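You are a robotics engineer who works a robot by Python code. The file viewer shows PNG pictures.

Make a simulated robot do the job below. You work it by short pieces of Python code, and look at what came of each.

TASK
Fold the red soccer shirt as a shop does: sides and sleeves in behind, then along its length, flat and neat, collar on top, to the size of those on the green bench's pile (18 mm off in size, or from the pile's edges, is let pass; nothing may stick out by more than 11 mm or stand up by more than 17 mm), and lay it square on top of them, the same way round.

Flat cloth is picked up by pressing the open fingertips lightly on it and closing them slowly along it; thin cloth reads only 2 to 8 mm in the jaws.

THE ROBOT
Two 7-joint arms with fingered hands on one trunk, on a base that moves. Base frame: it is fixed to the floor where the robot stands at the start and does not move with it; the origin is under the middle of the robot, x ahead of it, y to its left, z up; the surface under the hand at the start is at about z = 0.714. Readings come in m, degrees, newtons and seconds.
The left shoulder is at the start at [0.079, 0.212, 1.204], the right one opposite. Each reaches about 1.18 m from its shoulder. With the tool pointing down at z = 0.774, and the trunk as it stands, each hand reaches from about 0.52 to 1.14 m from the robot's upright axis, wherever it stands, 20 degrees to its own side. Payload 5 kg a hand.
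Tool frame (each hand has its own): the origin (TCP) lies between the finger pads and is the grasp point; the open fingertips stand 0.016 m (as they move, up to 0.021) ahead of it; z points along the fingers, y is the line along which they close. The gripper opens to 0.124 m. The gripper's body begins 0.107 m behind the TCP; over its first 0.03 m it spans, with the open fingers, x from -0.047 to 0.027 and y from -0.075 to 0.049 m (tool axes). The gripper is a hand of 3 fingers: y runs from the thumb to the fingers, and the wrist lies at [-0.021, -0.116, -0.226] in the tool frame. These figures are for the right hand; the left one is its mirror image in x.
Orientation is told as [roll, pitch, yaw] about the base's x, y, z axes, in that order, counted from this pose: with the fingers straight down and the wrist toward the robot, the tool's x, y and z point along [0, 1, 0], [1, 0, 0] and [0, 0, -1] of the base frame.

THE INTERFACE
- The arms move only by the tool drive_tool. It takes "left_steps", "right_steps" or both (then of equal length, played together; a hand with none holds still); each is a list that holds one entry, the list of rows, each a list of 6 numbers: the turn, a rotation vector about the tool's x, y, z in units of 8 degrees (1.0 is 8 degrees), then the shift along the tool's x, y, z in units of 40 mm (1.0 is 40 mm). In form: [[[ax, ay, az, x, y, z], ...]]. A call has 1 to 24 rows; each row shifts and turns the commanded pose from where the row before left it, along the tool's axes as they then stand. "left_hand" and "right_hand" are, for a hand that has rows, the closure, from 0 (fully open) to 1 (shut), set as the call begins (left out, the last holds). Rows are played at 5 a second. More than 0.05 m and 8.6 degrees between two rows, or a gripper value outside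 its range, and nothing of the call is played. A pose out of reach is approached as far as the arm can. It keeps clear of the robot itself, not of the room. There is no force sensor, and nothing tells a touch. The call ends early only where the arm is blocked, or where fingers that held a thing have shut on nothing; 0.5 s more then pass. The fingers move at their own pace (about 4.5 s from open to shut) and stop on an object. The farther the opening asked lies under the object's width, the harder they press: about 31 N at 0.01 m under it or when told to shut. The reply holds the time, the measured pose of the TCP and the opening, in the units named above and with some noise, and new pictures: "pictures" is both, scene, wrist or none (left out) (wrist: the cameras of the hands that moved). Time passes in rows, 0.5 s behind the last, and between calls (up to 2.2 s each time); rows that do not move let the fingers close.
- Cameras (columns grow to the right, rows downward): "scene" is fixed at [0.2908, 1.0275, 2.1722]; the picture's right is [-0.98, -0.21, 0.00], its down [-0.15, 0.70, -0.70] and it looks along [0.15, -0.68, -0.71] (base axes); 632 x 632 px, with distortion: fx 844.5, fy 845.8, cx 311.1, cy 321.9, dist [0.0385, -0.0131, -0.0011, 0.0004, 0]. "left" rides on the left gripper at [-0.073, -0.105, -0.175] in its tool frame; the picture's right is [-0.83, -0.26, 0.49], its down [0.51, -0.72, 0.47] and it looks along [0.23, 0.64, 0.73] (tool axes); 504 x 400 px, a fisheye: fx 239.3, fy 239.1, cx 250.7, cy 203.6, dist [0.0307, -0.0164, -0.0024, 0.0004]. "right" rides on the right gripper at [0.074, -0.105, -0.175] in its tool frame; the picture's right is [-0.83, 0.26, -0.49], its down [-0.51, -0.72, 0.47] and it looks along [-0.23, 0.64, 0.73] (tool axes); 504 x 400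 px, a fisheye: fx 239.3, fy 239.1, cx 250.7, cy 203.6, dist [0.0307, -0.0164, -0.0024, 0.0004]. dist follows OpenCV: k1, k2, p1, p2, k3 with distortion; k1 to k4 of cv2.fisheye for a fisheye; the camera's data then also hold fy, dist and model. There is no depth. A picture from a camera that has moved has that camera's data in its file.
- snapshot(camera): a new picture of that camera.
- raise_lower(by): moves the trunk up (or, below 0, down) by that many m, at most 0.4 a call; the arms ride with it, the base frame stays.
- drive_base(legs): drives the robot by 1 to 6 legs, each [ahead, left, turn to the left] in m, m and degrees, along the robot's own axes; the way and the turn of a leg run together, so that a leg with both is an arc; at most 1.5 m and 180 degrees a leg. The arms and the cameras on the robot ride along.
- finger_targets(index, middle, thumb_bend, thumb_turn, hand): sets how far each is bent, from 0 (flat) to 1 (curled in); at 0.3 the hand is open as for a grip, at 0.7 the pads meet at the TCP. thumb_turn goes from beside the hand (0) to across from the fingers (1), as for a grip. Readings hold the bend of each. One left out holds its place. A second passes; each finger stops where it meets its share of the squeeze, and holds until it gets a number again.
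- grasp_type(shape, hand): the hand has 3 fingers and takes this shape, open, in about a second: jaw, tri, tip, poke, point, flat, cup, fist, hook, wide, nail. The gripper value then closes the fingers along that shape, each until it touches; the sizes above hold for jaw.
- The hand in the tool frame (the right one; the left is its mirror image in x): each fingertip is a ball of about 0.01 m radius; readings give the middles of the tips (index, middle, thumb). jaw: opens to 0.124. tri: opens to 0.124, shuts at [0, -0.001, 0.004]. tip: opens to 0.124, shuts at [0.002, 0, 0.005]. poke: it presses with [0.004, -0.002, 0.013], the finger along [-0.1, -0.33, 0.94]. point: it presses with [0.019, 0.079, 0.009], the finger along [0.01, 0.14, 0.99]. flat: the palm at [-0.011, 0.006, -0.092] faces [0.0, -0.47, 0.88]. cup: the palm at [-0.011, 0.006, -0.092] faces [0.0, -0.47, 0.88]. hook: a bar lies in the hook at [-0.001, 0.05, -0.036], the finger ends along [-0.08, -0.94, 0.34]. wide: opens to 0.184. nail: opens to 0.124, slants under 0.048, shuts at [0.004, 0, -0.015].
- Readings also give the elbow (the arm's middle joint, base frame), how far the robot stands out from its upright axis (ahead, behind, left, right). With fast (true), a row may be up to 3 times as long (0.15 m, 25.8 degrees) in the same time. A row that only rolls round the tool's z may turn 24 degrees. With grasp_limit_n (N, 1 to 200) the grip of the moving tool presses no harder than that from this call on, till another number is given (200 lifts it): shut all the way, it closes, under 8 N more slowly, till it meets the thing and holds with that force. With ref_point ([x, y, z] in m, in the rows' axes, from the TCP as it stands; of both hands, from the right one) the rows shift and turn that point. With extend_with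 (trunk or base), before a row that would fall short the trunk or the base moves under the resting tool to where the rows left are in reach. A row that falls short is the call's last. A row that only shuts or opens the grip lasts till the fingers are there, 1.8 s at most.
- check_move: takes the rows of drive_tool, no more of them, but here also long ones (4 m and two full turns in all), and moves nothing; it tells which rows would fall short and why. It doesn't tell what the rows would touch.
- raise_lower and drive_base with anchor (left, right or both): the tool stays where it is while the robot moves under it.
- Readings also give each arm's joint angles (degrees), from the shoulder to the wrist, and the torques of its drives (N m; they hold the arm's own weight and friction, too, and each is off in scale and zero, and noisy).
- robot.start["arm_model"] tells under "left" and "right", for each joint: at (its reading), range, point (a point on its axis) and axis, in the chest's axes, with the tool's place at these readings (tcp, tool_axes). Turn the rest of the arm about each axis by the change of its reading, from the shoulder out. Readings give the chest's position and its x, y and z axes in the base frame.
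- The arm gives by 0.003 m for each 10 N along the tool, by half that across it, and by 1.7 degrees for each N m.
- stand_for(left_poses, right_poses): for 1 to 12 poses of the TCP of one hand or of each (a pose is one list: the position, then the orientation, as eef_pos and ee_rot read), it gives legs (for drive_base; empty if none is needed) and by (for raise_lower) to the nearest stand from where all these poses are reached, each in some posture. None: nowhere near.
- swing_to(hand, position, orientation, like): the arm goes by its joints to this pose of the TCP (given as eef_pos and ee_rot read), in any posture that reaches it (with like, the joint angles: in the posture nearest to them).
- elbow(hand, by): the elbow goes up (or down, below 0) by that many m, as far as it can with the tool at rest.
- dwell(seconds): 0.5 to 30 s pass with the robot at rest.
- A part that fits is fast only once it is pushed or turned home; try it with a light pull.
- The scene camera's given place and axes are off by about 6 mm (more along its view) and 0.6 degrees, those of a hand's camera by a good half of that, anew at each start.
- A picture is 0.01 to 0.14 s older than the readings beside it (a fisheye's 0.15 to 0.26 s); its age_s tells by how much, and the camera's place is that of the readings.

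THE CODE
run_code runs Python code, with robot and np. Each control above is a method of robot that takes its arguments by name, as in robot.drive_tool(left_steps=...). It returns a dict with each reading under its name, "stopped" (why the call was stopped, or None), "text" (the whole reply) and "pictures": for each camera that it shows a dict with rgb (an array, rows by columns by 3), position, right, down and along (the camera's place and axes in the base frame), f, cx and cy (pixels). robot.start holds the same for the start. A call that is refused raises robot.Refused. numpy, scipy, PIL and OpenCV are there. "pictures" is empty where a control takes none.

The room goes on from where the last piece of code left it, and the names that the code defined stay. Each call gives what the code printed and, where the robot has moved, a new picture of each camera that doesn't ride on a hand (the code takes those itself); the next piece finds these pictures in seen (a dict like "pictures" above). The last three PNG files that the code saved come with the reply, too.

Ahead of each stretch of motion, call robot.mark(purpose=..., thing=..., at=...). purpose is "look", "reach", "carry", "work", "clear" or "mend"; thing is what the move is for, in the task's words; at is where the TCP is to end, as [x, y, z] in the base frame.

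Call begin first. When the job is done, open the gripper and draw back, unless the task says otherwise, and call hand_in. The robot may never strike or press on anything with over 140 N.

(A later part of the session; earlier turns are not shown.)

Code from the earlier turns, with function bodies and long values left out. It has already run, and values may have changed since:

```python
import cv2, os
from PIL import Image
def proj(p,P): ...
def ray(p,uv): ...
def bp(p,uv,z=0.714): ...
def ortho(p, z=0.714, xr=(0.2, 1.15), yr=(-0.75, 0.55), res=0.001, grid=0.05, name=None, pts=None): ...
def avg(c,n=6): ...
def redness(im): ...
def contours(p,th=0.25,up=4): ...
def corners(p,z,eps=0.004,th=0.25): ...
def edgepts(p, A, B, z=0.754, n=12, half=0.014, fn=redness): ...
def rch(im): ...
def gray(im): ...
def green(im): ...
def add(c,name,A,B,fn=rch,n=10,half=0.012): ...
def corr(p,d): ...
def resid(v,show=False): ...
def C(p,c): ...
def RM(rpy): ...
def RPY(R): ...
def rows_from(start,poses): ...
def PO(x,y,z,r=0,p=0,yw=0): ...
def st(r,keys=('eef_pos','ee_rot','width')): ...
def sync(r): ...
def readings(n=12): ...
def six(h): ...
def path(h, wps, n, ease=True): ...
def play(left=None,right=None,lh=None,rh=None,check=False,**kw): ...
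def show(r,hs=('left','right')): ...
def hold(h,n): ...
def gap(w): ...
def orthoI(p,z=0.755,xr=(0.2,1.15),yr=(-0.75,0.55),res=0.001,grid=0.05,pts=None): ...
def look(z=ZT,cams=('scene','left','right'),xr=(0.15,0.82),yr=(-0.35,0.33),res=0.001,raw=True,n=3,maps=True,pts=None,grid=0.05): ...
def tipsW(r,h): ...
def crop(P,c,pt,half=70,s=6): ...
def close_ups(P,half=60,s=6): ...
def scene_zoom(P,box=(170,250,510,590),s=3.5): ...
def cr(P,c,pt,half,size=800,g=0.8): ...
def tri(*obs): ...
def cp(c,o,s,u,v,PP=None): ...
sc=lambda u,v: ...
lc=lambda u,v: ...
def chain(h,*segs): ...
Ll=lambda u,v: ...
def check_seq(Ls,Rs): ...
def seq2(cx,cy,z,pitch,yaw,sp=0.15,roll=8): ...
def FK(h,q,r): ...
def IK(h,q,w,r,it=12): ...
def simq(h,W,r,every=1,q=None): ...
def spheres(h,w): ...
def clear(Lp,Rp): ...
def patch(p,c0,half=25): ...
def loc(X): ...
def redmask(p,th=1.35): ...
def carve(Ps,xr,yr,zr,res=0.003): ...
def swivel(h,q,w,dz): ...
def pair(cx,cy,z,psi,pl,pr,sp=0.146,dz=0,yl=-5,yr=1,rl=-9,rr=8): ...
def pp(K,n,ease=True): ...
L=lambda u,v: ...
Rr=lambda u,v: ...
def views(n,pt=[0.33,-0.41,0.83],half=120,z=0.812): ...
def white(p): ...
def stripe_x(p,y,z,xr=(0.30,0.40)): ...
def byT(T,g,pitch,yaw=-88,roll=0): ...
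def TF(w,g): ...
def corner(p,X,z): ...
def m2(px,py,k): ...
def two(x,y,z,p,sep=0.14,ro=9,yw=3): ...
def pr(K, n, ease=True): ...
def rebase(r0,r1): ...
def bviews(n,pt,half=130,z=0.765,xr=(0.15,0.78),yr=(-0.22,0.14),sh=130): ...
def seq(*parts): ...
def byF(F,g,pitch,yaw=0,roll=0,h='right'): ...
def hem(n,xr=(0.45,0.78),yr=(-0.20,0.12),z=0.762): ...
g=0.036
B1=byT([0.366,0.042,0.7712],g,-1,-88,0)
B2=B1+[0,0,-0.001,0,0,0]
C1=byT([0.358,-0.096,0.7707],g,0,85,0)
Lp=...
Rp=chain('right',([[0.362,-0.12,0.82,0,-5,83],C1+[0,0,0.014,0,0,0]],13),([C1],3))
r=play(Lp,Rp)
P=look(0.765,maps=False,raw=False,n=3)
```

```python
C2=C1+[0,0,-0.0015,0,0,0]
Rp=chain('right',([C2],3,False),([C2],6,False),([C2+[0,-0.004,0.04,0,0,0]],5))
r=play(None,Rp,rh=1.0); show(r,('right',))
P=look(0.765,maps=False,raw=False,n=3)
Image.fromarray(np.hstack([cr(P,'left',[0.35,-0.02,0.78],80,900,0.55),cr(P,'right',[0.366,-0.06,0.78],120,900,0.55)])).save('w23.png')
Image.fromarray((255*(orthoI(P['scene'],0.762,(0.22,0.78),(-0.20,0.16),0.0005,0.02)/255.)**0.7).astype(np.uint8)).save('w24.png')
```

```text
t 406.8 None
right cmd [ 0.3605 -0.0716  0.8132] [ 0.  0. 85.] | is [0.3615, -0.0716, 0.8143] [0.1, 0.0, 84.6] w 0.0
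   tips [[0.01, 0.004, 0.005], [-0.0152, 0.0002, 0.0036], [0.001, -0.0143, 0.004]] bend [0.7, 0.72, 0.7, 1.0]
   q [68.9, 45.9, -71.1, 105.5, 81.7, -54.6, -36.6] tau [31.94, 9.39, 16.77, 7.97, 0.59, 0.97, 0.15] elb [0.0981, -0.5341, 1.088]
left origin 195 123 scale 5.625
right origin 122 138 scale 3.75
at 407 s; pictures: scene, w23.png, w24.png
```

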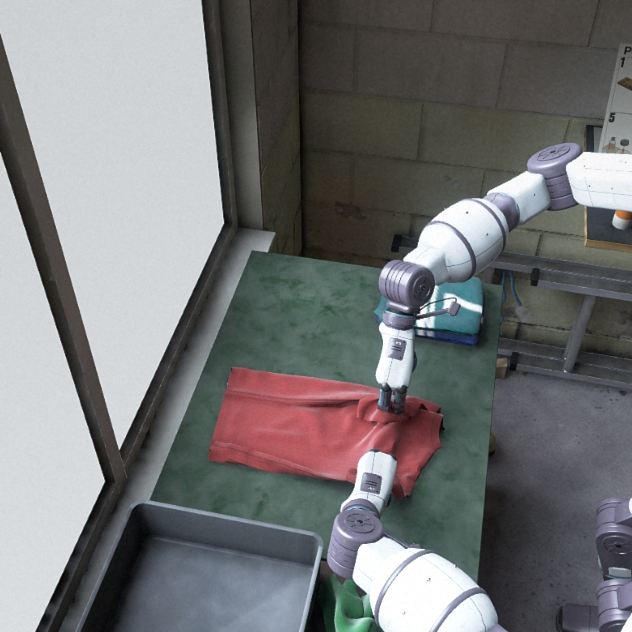

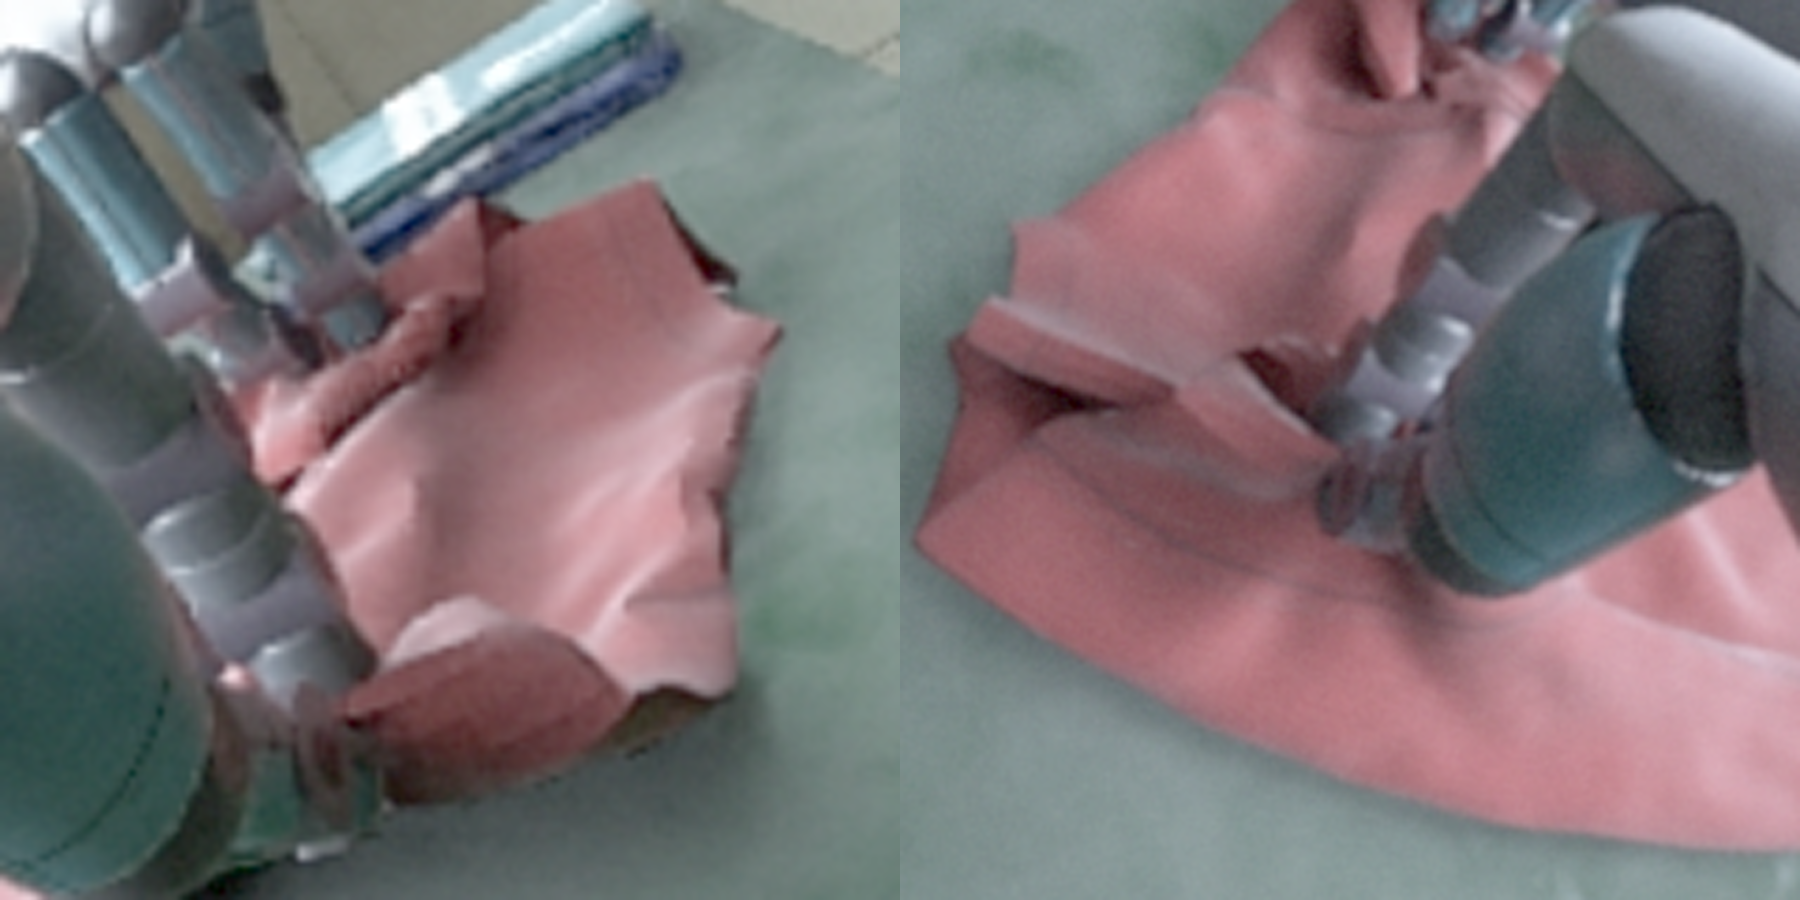

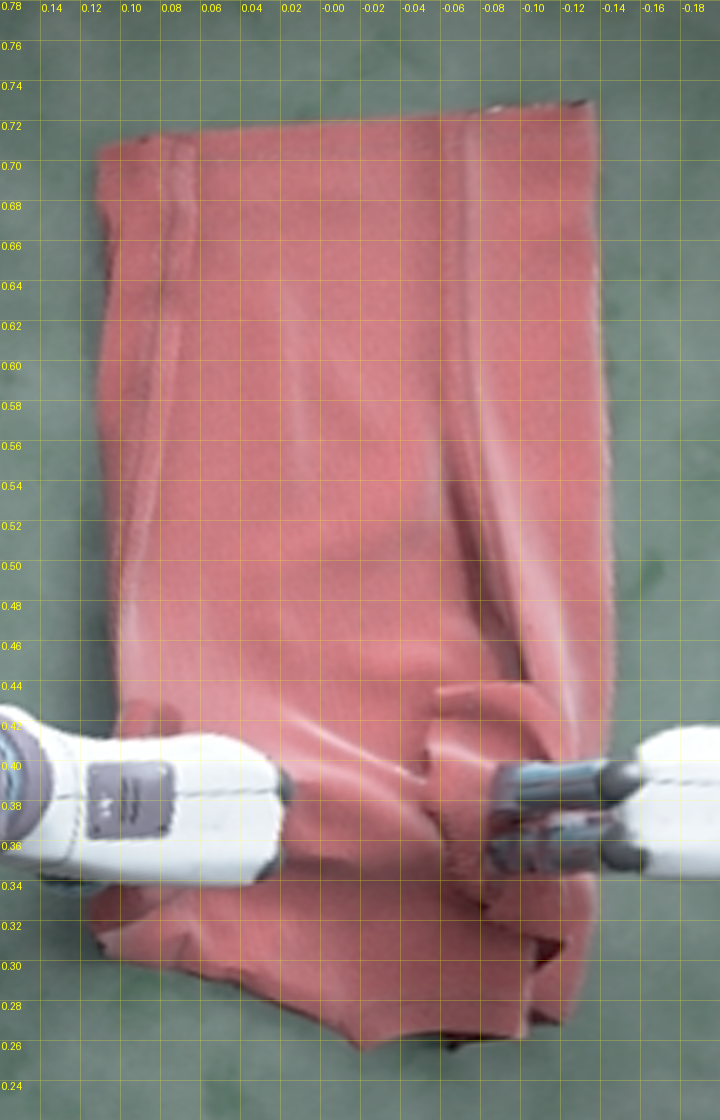

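```python
D1=[0.3605,-0.062,0.7775,0,0,85]
Rp=chain('right',([D1],5),([D1],2,False),([[0.3605,-0.036,0.7775,0,0,85]],9,False),([[0.36,-0.04,0.795,0,-2,85],[0.362,-0.06,0.82,0,-5,85]],6))
Lp=chain('left',([[0.362,0.126,0.817,0,-30,-88]],5),([[0.362,0.126,0.817,0,-30,-88]],2,False),([[0.36,0.145,0.845,0,-28,-88]],9,False),([[0.36,0.145,0.845,0,-28,-88]],6,False))
print(min(clear(Lp,Rp)))
r=play(Lp,Rp,rh=gap(0.05)); show(r)
P=look(0.765,maps=False,raw=False,n=3)
Image.fromarray(np.hstack([cr(P,'left',[0.35,-0.02,0.78],90,900,0.55),cr(P,'right',[0.366,-0.05,0.78],130,900,0.55)])).save('w25.png')
Image.fromarray((255*(np.hstack([orthoI(P[c],0.762,(0.22,0.78),(-0.20,0.16),0.0005,0.02) for c in('scene','right')])/255.)**0.7).astype(np.uint8)).save('w26.png')
```

```text
0.05
t 412.0 None
left cmd [0.36  0.145 0.845] [  0. -28. -88.] | is [0.3616, 0.1439, 0.8466] [0.1, -28.0, -88.2] w 0.0
   tips [[-0.0067, 0.0088, 0.0058], [0.0169, 0.0033, 0.0055], [0.0004, -0.0097, 0.004]] bend [0.69, 0.71, 0.7, 1.0]
   q [54.7, 55.6, -56.1, 98.8, 125.4, -50.7, -81.9] tau [22.4, 22.19, 18.67, 5.37, 0.86, 0.11, 0.36] elb [0.0119, 0.5881, 1.0831]
right cmd [ 0.362 -0.06   0.82 ] [ 0. -5. 85.] | is [0.3632, -0.0592, 0.8218] [0.1, -5.0, 84.6] w 0.0493
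   tips [[0.0087, 0.0343, 0.0054], [-0.0157, 0.0346, 0.0048], [-0.0006, -0.0361, 0.0037]] bend [0.54, 0.54, 0.54, 1.0]
   q [67.2, 46.1, -69.2, 105.3, 85.3, -51.5, -39.9] tau [31.88, 10.16, 16.36, 8.16, 0.62, 0.99, 0.2] elb [0.0909, -0.535, 1.0823]
left origin 193 120 scale 5.0
right origin 106 134 scale 3.4615384615384617
at 412 s; pictures: scene, w25.png, w26.png
```

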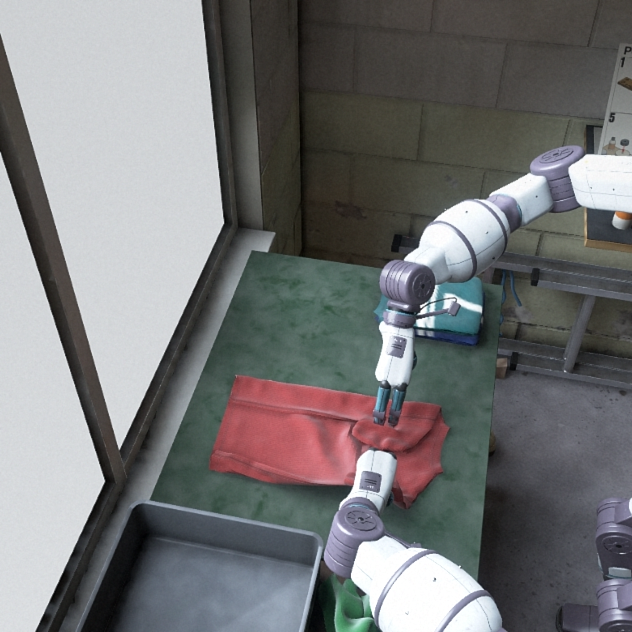

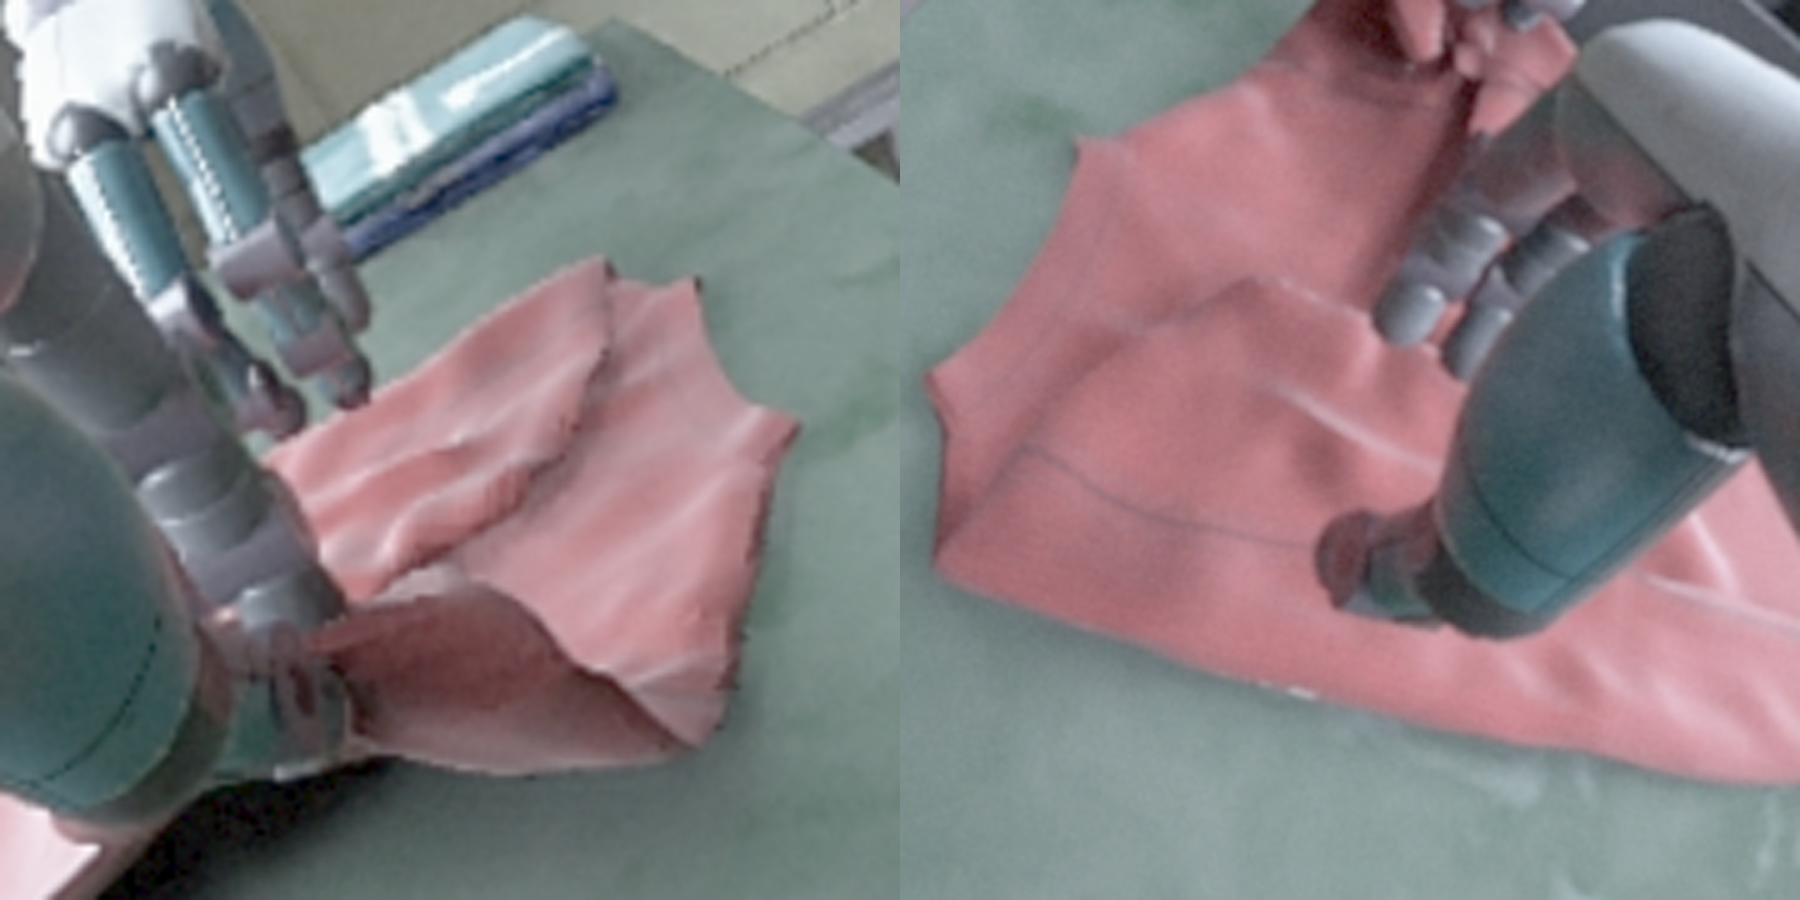

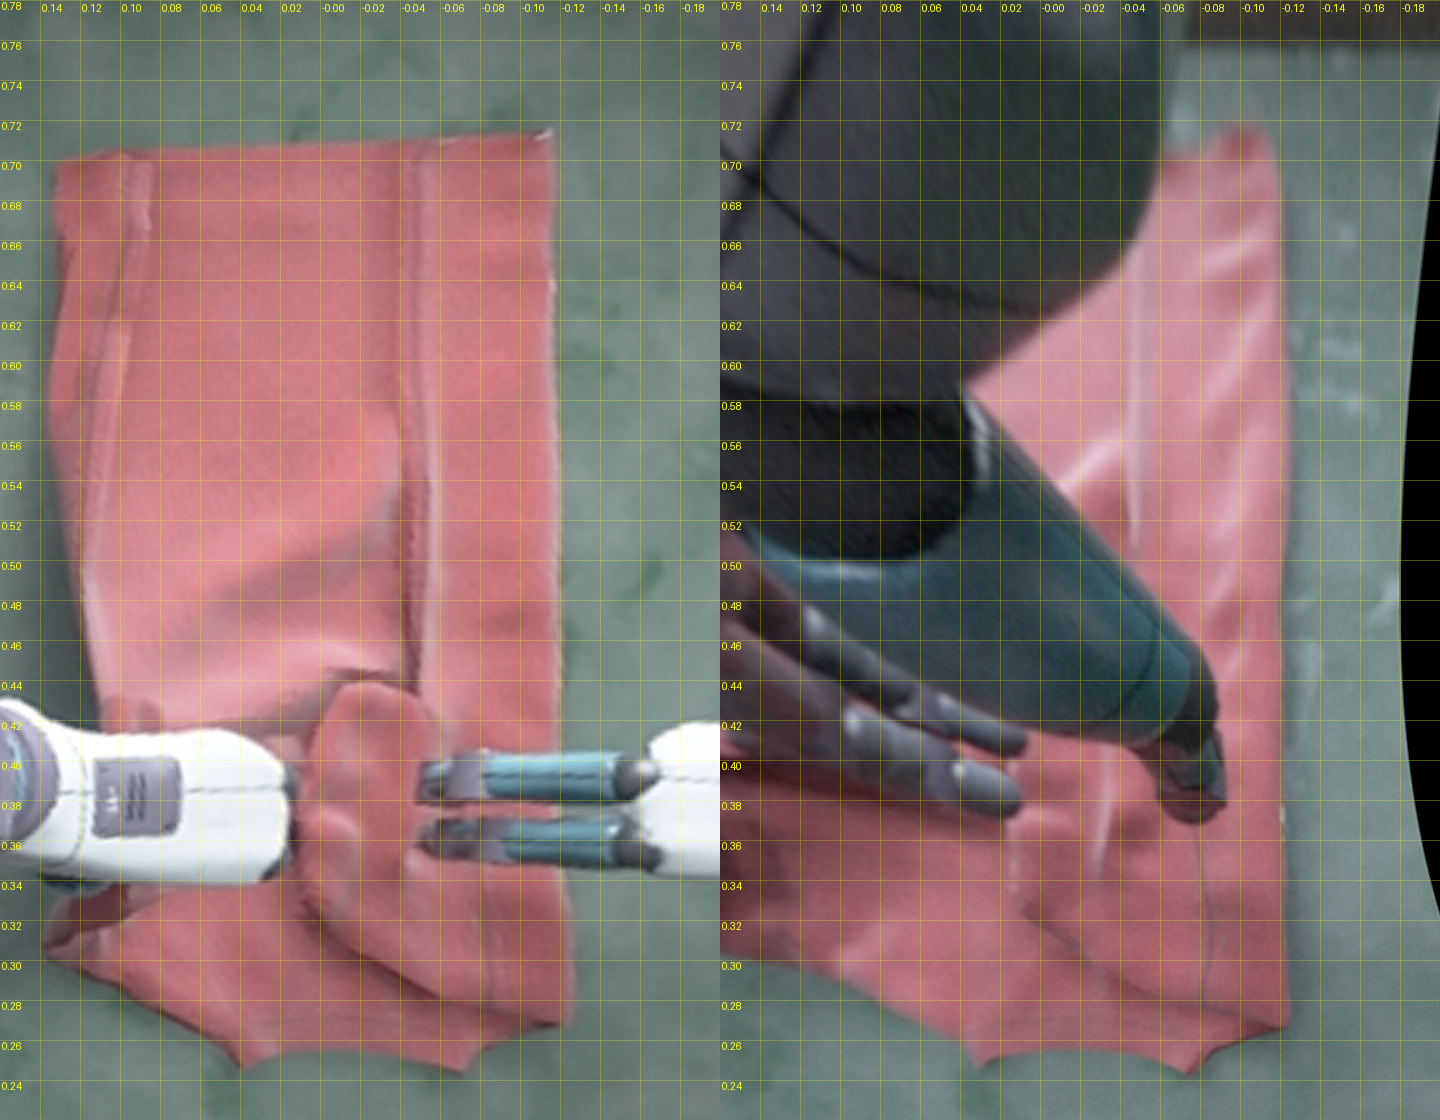

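```python
E0=[0.575,0.115,0.845,-5,-3,72]
Rp=path('right',[[0.45,-0.02,0.845,-2,-4,80],E0],12); Lp=hold('left',12)
print(min(clear(Lp,Rp)))
q=simq('right',list(Rp)+[[0.57,0.125,0.777,-5,0,72],[0.665,0.125,0.785,-6,0,70],[0.665,0.07,0.84,-6,-10,70],[0.665,-0.005,0.785,-4,-20,75]],r,3)
check_seq(None,[Rp[5],E0,[0.57,0.125,0.777,-5,0,72],[0.665,0.125,0.785,-6,0,70],[0.665,0.07,0.84,-6,-10,70],[0.665,-0.005,0.785,-4,-20,75]])
robot.mark(purpose='mend',thing='red soccer shirt (left flap at the hem)',at=[0.665,0.125,0.785])
r=play(None,Rp,rh=gap(0.04)); show(r,('right',))
P=look(0.765,maps=False,raw=False,n=3)
Image.fromarray(np.hstack([cr(P,'scene',[0.58,0.11,0.78],75,900,0.6),cr(P,'right',[0.58,0.11,0.78],130,900,0.55)])).save('w27.png')
Image.fromarray((255*(np.hstack([orthoI(P[c],0.762,(0.42,0.76),(-0.04,0.20),0.0004,0.02) for c in('scene','right','left')])/255.)**0.7).astype(np.uint8)).save('w28.png')
print(P['right']['position'].round(3),P['left']['position'].round(3))
```

```text
0.063
right [ 0.375 -0.056  0.825 -0.302 -4.836 84.257] q [ 68.  45. -69. 104.  85. -52. -40.] e 0.0 elb [ 0.1  -0.53  1.08] wr [ 0.38 -0.19  1.04]
right [ 0.436 -0.028  0.844 -1.683 -4.135 80.811] q [ 72.  39. -69.  98.  83. -53. -36.] e 0.0 elb [ 0.14 -0.49  1.08] wr [ 0.43 -0.16  1.06]
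right [ 0.504  0.023  0.845 -3.269 -3.507 76.694] q [ 75.  31. -70.  88.  78. -53. -32.] e 0.0 elb [ 0.18 -0.43  1.08] wr [ 0.48 -0.1   1.06]
right [ 0.556  0.085  0.845 -4.522 -3.105 73.33 ] q [ 78.  22. -71.  77.  75. -52. -29.] e 0.0 elb [ 0.22 -0.36  1.08] wr [ 0.52 -0.04  1.06]
right [ 0.57   0.125  0.777 -5.     0.    72.   ] q [ 77.  14. -73.  66.  71. -49. -30.] e 0.0 elb [ 0.23 -0.3   1.07] wr [0.54 0.01 1.  ]
right [  0.665  -0.005   0.785  -4.    -20.     75.   ] q [ 72.  15. -52.  46. 102. -53. -78.] e 0.0 elb [ 0.21 -0.31  1.05] wr [ 0.62 -0.19  0.96]
['every row is in reach']
t 415.0 None
right cmd [0.575 0.115 0.845] [-5. -3. 72.] | is [0.5771, 0.1147, 0.8457] [-4.9, -2.9, 71.9] w 0.0384
   tips [[0.0097, 0.0291, 0.0043], [-0.0161, 0.0293, 0.006], [-0.0004, -0.0313, 0.0029]] bend [0.58, 0.57, 0.58, 1.0]
   q [79.5, 17.2, -70.5, 72.1, 73.1, -51.3, -28.5] tau [43.74, -0.8, 15.69, 8.25, 0.28, 1.25, 0.19] elb [0.231, -0.3231, 1.0871]
scene origin 194 390 scale 6.0
right origin 91 148 scale 3.4615384615384617
[0.46  0.035 1.007] [0.286 0.319 0.951]
at 415 s; pictures: scene, w27.png, w28.png
```

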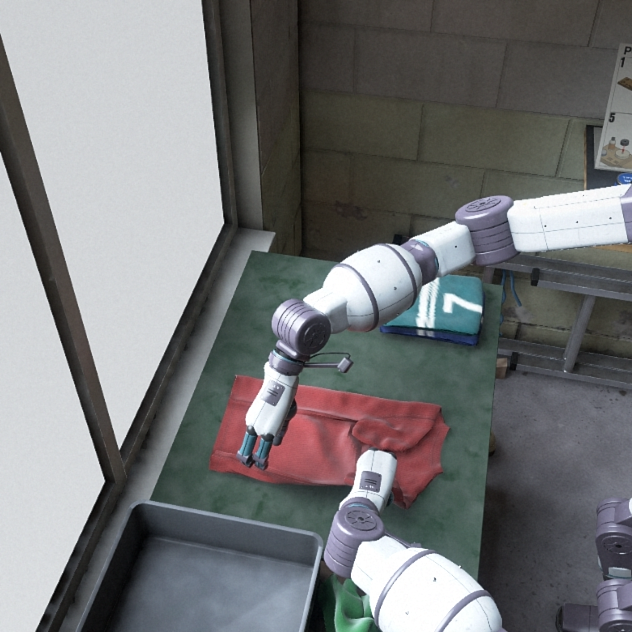

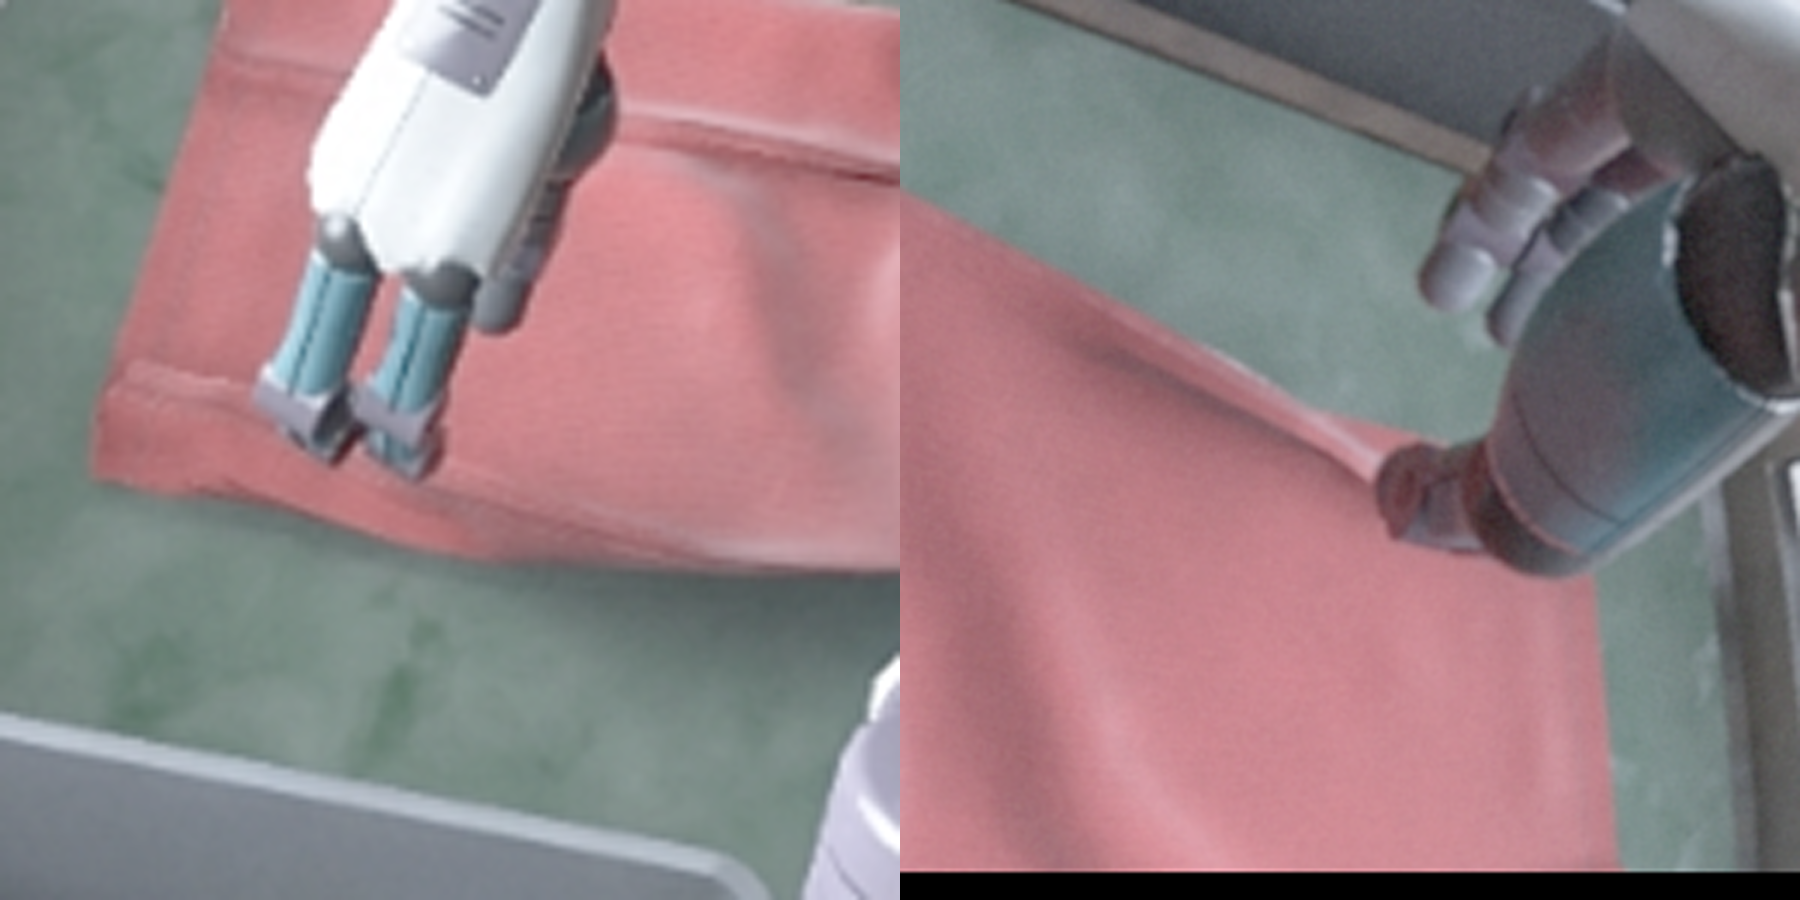

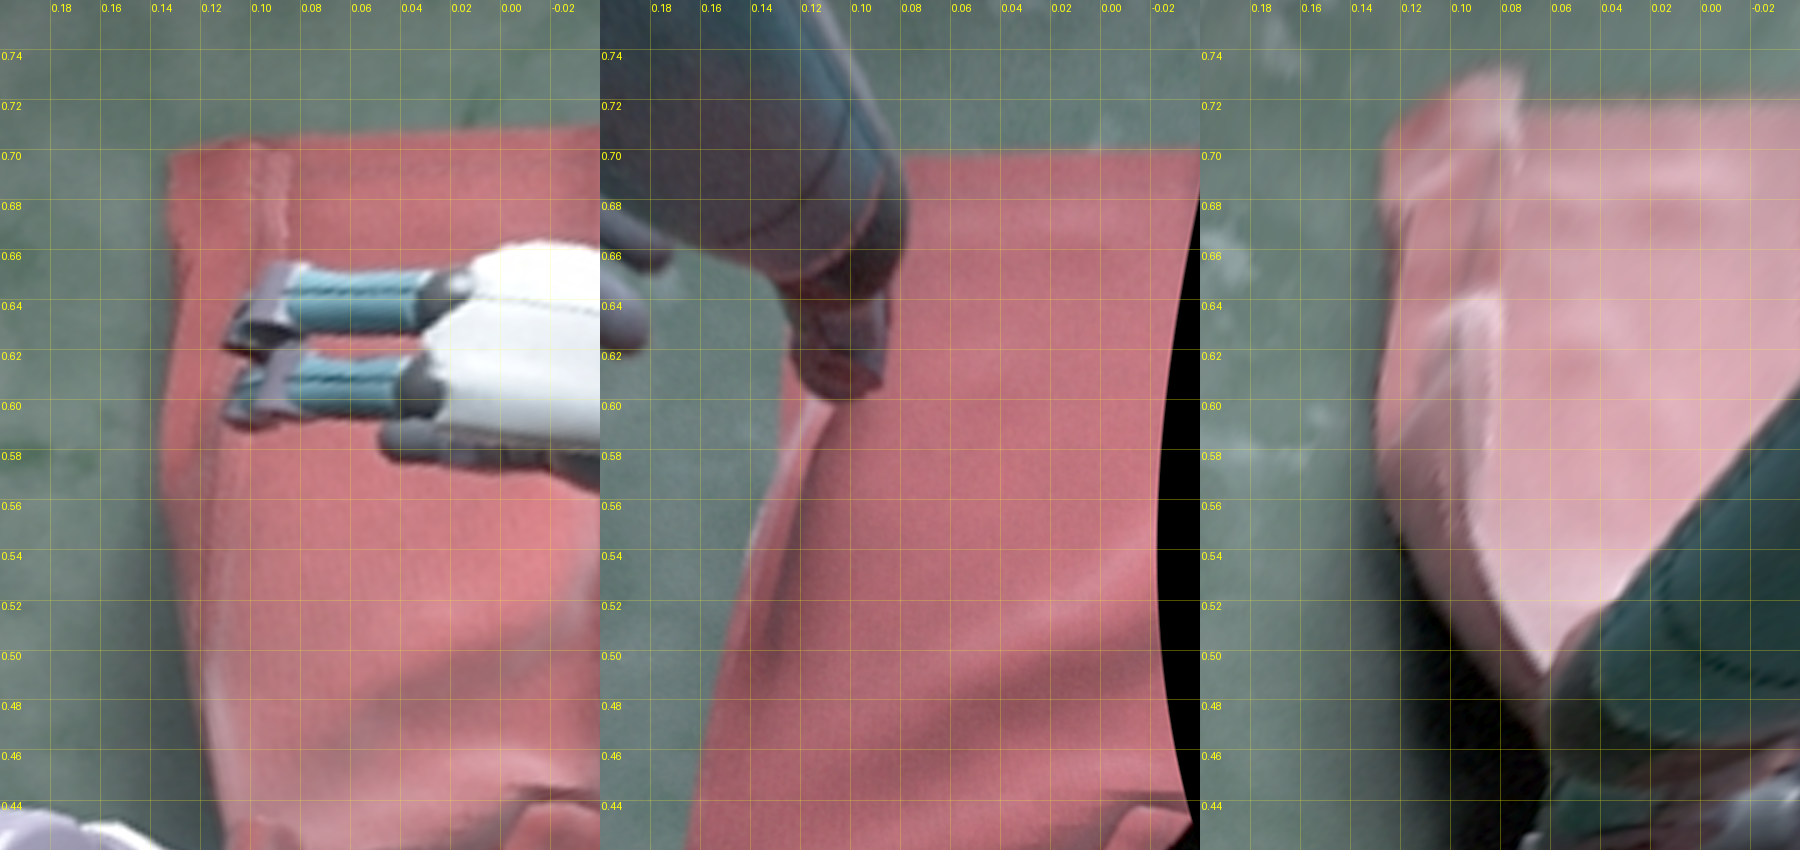

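```python
P=look(0.765,maps=False,raw=False,n=3)
Image.fromarray(np.hstack([cv2.resize((255*(P[c]['rgb']/255.)**0.65).astype(np.uint8),None,fx=1.9,fy=1.9,interpolation=cv2.INTER_CUBIC) for c in('left','right')])).save('w29.png')
Image.fromarray(cr(P,'scene',[0.47,0.0,0.78],150,1050,0.65)).save('w30.png')
Image.fromarray((255*(np.hstack([orthoI(P[c],0.765,(0.18,0.78),(-0.2,0.22),0.0007,0.02) for c in ('scene','left','right')])/255.)**0.7).astype(np.uint8)).save('w31.png')
show(r)
import os; print(os.getcwd())
```

```text
scene origin 185 281 scale 3.5
t 415.0 None
left cmd [0.36  0.145 0.845] [  0. -28. -88.] | is [0.3616, 0.1438, 0.8468] [0.2, -28.0, -88.2] w 0.0
   tips [[-0.0067, 0.0088, 0.0058], [0.0169, 0.0033, 0.0055], [0.0004, -0.0097, 0.004]] bend [0.69, 0.71, 0.7, 1.0]
   q [54.8, 55.7, -56.1, 98.9, 125.4, -50.7, -81.8] tau [20.34, 21.74, 18.48, 7.04, 0.98, 0.18, 0.42] elb [0.0119, 0.5889, 1.083]
right cmd [0.575 0.115 0.845] [-5. -3. 72.] | is [0.5771, 0.1147, 0.8457] [-4.9, -2.9, 71.9] w 0.0384
   tips [[0.0097, 0.0291, 0.0043], [-0.0161, 0.0293, 0.006], [-0.0004, -0.0313, 0.0029]] bend [0.58, 0.57, 0.58, 1.0]
   q [79.5, 17.2, -70.5, 72.1, 73.1, -51.3, -28.5] tau [43.74, -0.8, 15.69, 8.25, 0.28, 1.25, 0.19] elb [0.231, -0.3231, 1.0871]
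/workdir/runs/start0
at 415 s; pictures: w29.png, w30.png, w31.png
```

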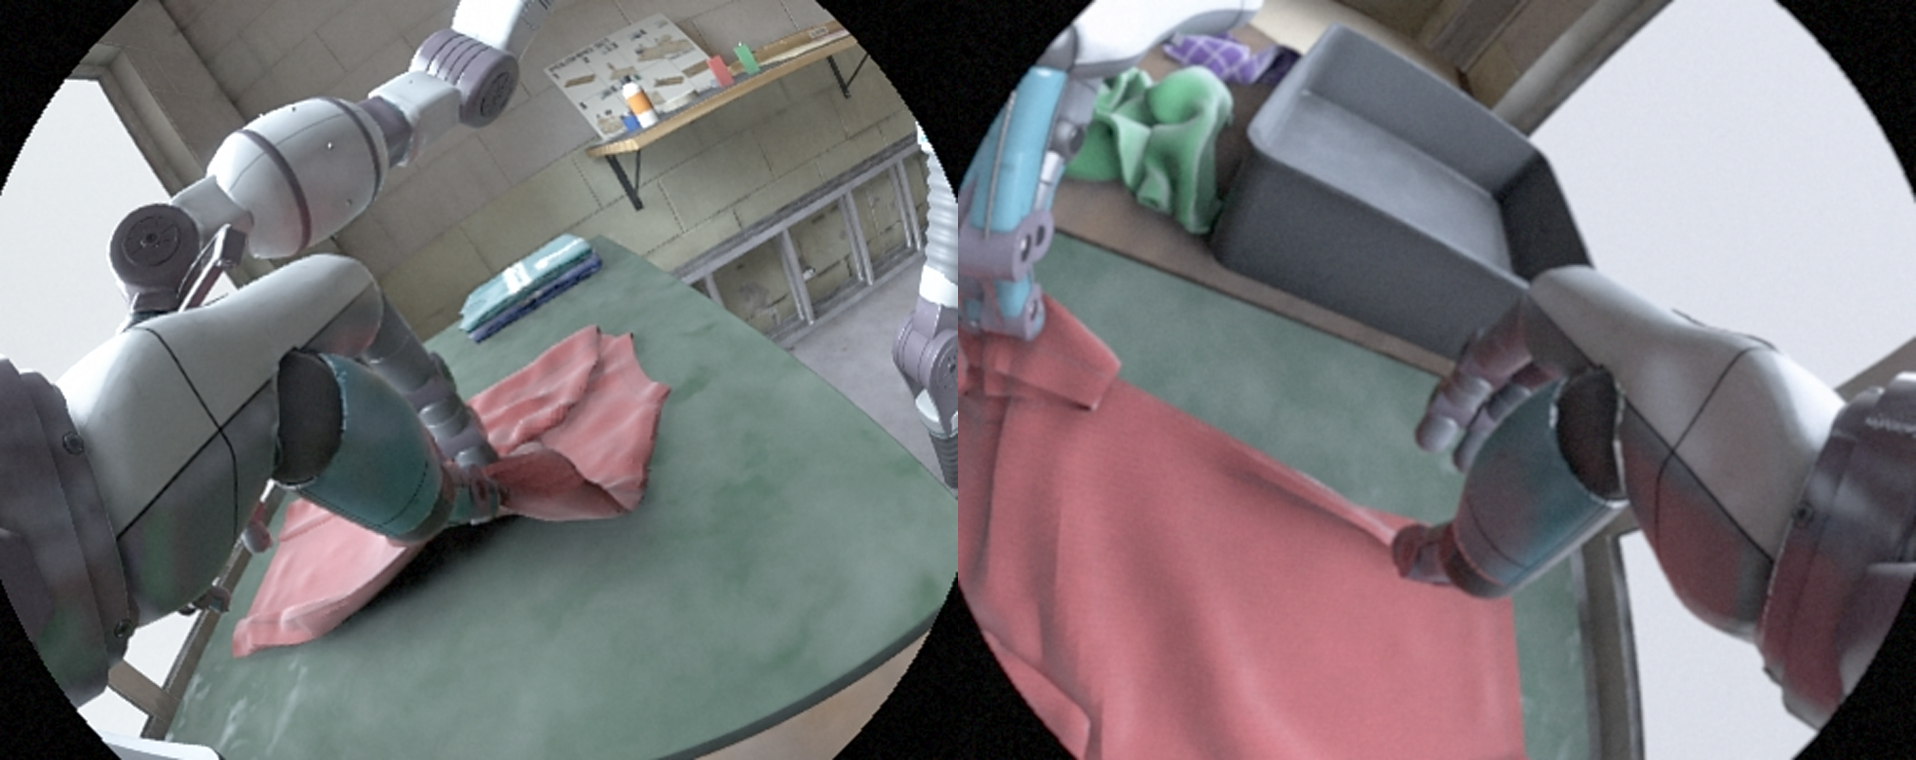

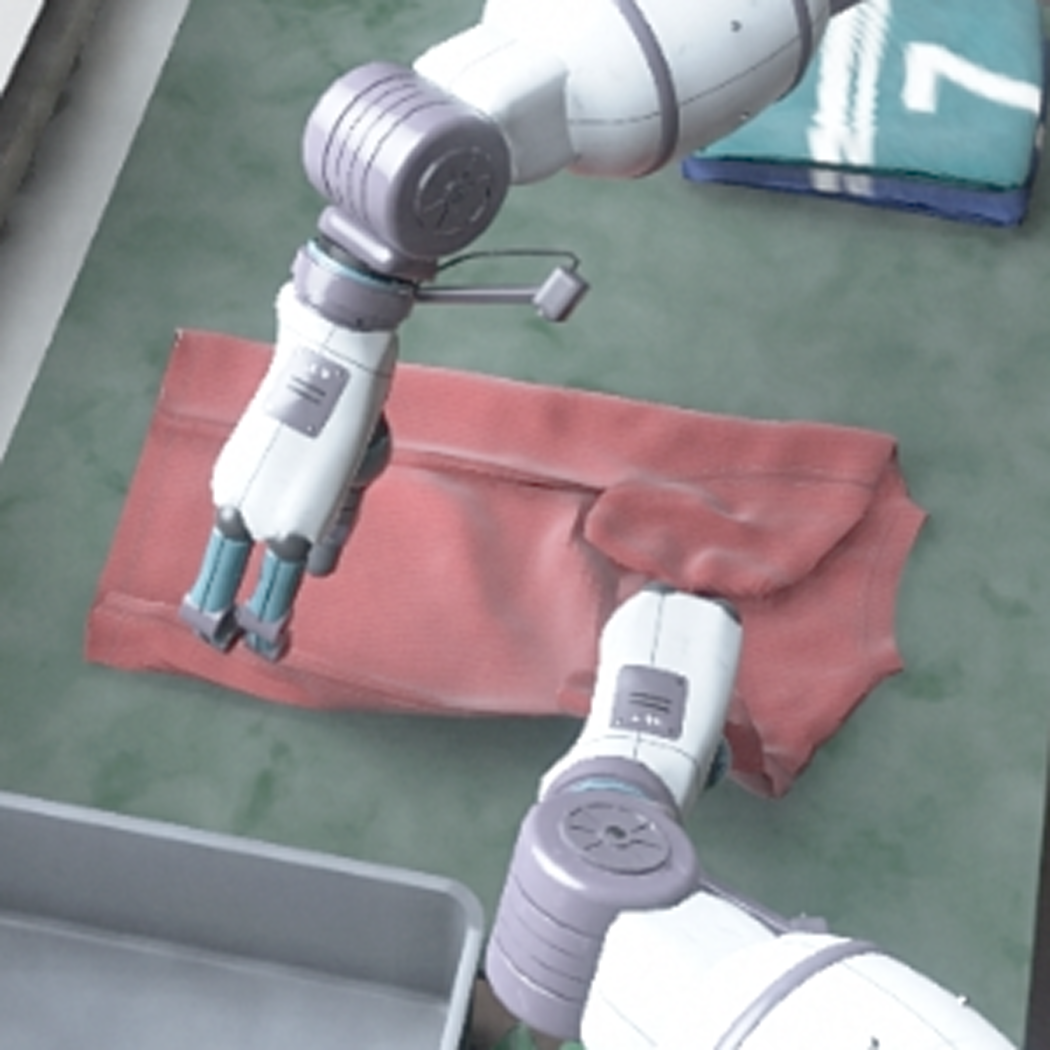

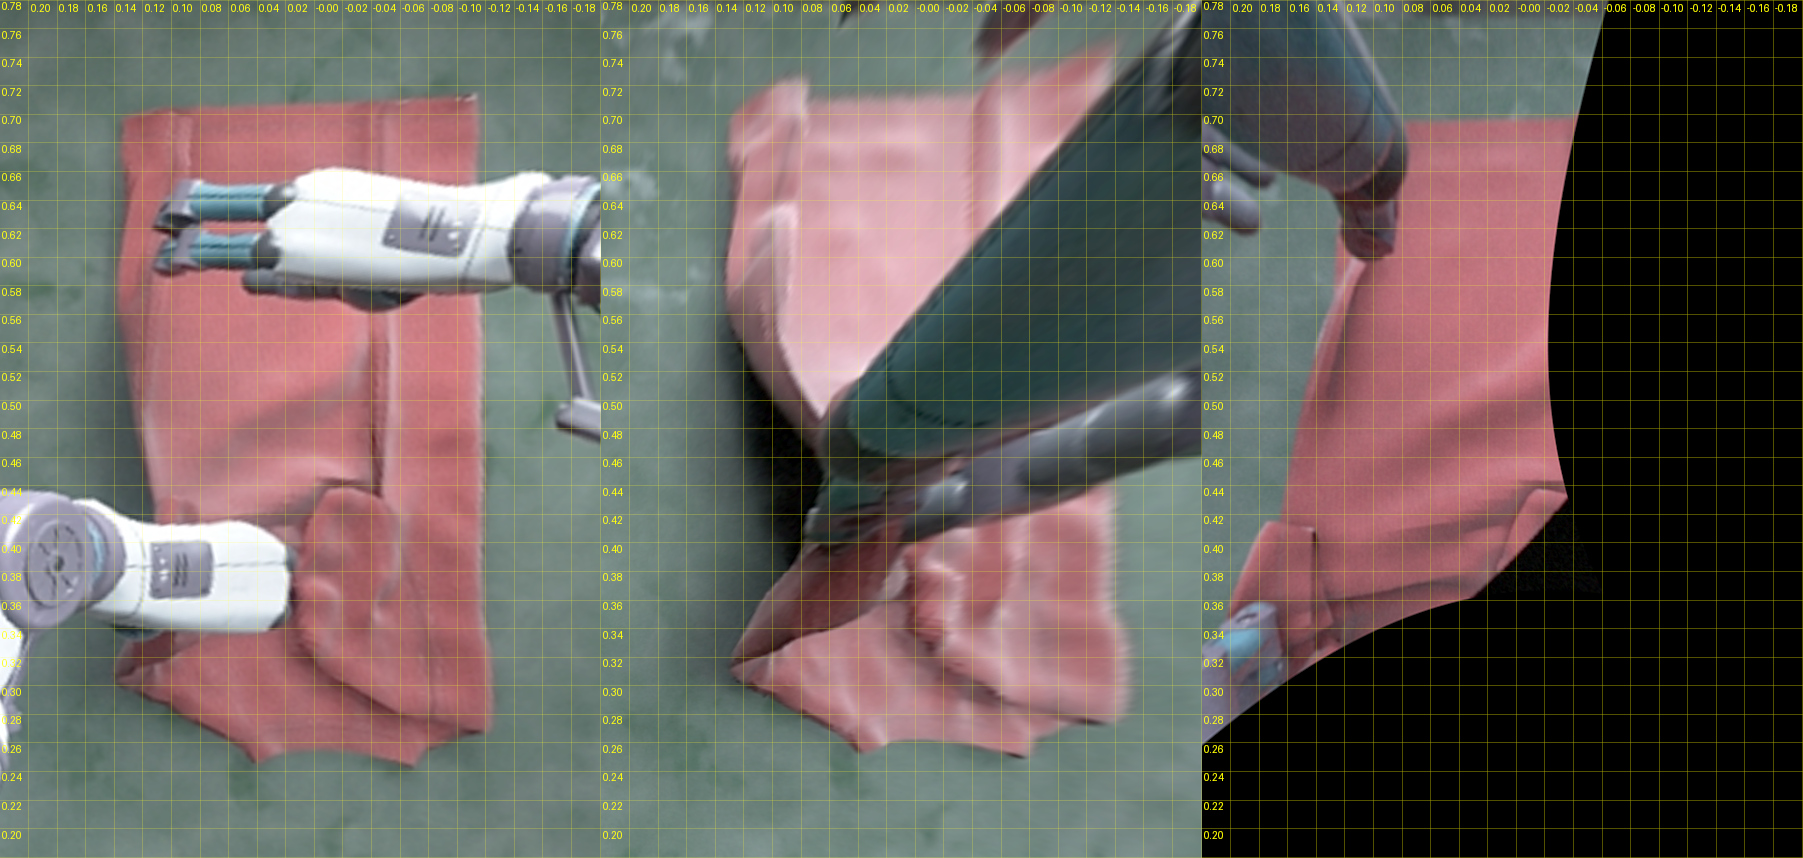

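```python
g=0.04
W=[byT([0.550,0.092,0.795],g,0,72,-5),byT([0.552,0.103,0.7735],g,0,72,-5),byT([0.568,0.113,0.7722],g,0,72,-5),byT([0.60,0.116,0.7722],g,0,72,-5)]
for w in W: print(w.round(4),TF(w,g))
Rp=chain('right',(W[:2],6),(W[2:],6))
print(clear(hold('left',len(Rp)),Rp))
play(right=Rp,check=True)
check_seq(None,W+[byT([0.655,0.116,0.7725],g,0,70,-6)])
for T in ([0.552,0.103,0.7735],[0.568,0.113,0.7722],[0.60,0.116,0.7722]):
    print([proj(P[c],np.array(T)).round(0) for c in P])
Image.fromarray(np.hstack([cr(P,'left',[0.60,0.11,0.775],60,880,0.6),cr(P,'right',[0.58,0.11,0.775],110,880,0.6)])).save('w32.png')
```

```text
[ 0.5591  0.1211  0.799  -5.      0.     72.    ] (array([0.55 , 0.092, 0.795]), array([0.5659, 0.1502, 0.7937]))
[ 0.5611  0.1321  0.7775 -5.      0.     72.    ] (array([0.552 , 0.103 , 0.7735]), array([0.5679, 0.1612, 0.7722]))
[ 0.5771  0.1421  0.7762 -5.      0.     72.    ] (array([0.568 , 0.113 , 0.7722]), array([0.5839, 0.1712, 0.7709]))
[ 0.6091  0.1451  0.7762 -5.      0.     72.    ] (array([0.6   , 0.116 , 0.7722]), array([0.6159, 0.1742, 0.7709]))
[np.float64(0.096), np.float64(0.085), np.float64(0.073), np.float64(0.065), np.float64(0.058), np.float64(0.054), np.float64(0.056), np.float64(0.06), np.float64(0.067), np.float64(0.076), np.float64(0.084), np.float64(0.09)]
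right_steps max step 0.015 1.1
['every row is in reach']
['every row is in reach']
[array([284., 467.]), array([174., 315.]), array([194., 282.])]
[array([275., 470.]), array([166., 323.]), array([208., 276.])]
[array([259., 468.]), array([153., 328.]), array([233., 277.])]
left origin 93 265 scale 7.333333333333333
right origin 109 169 scale 4.0
at 415 s; pictures: scene, w32.png
```

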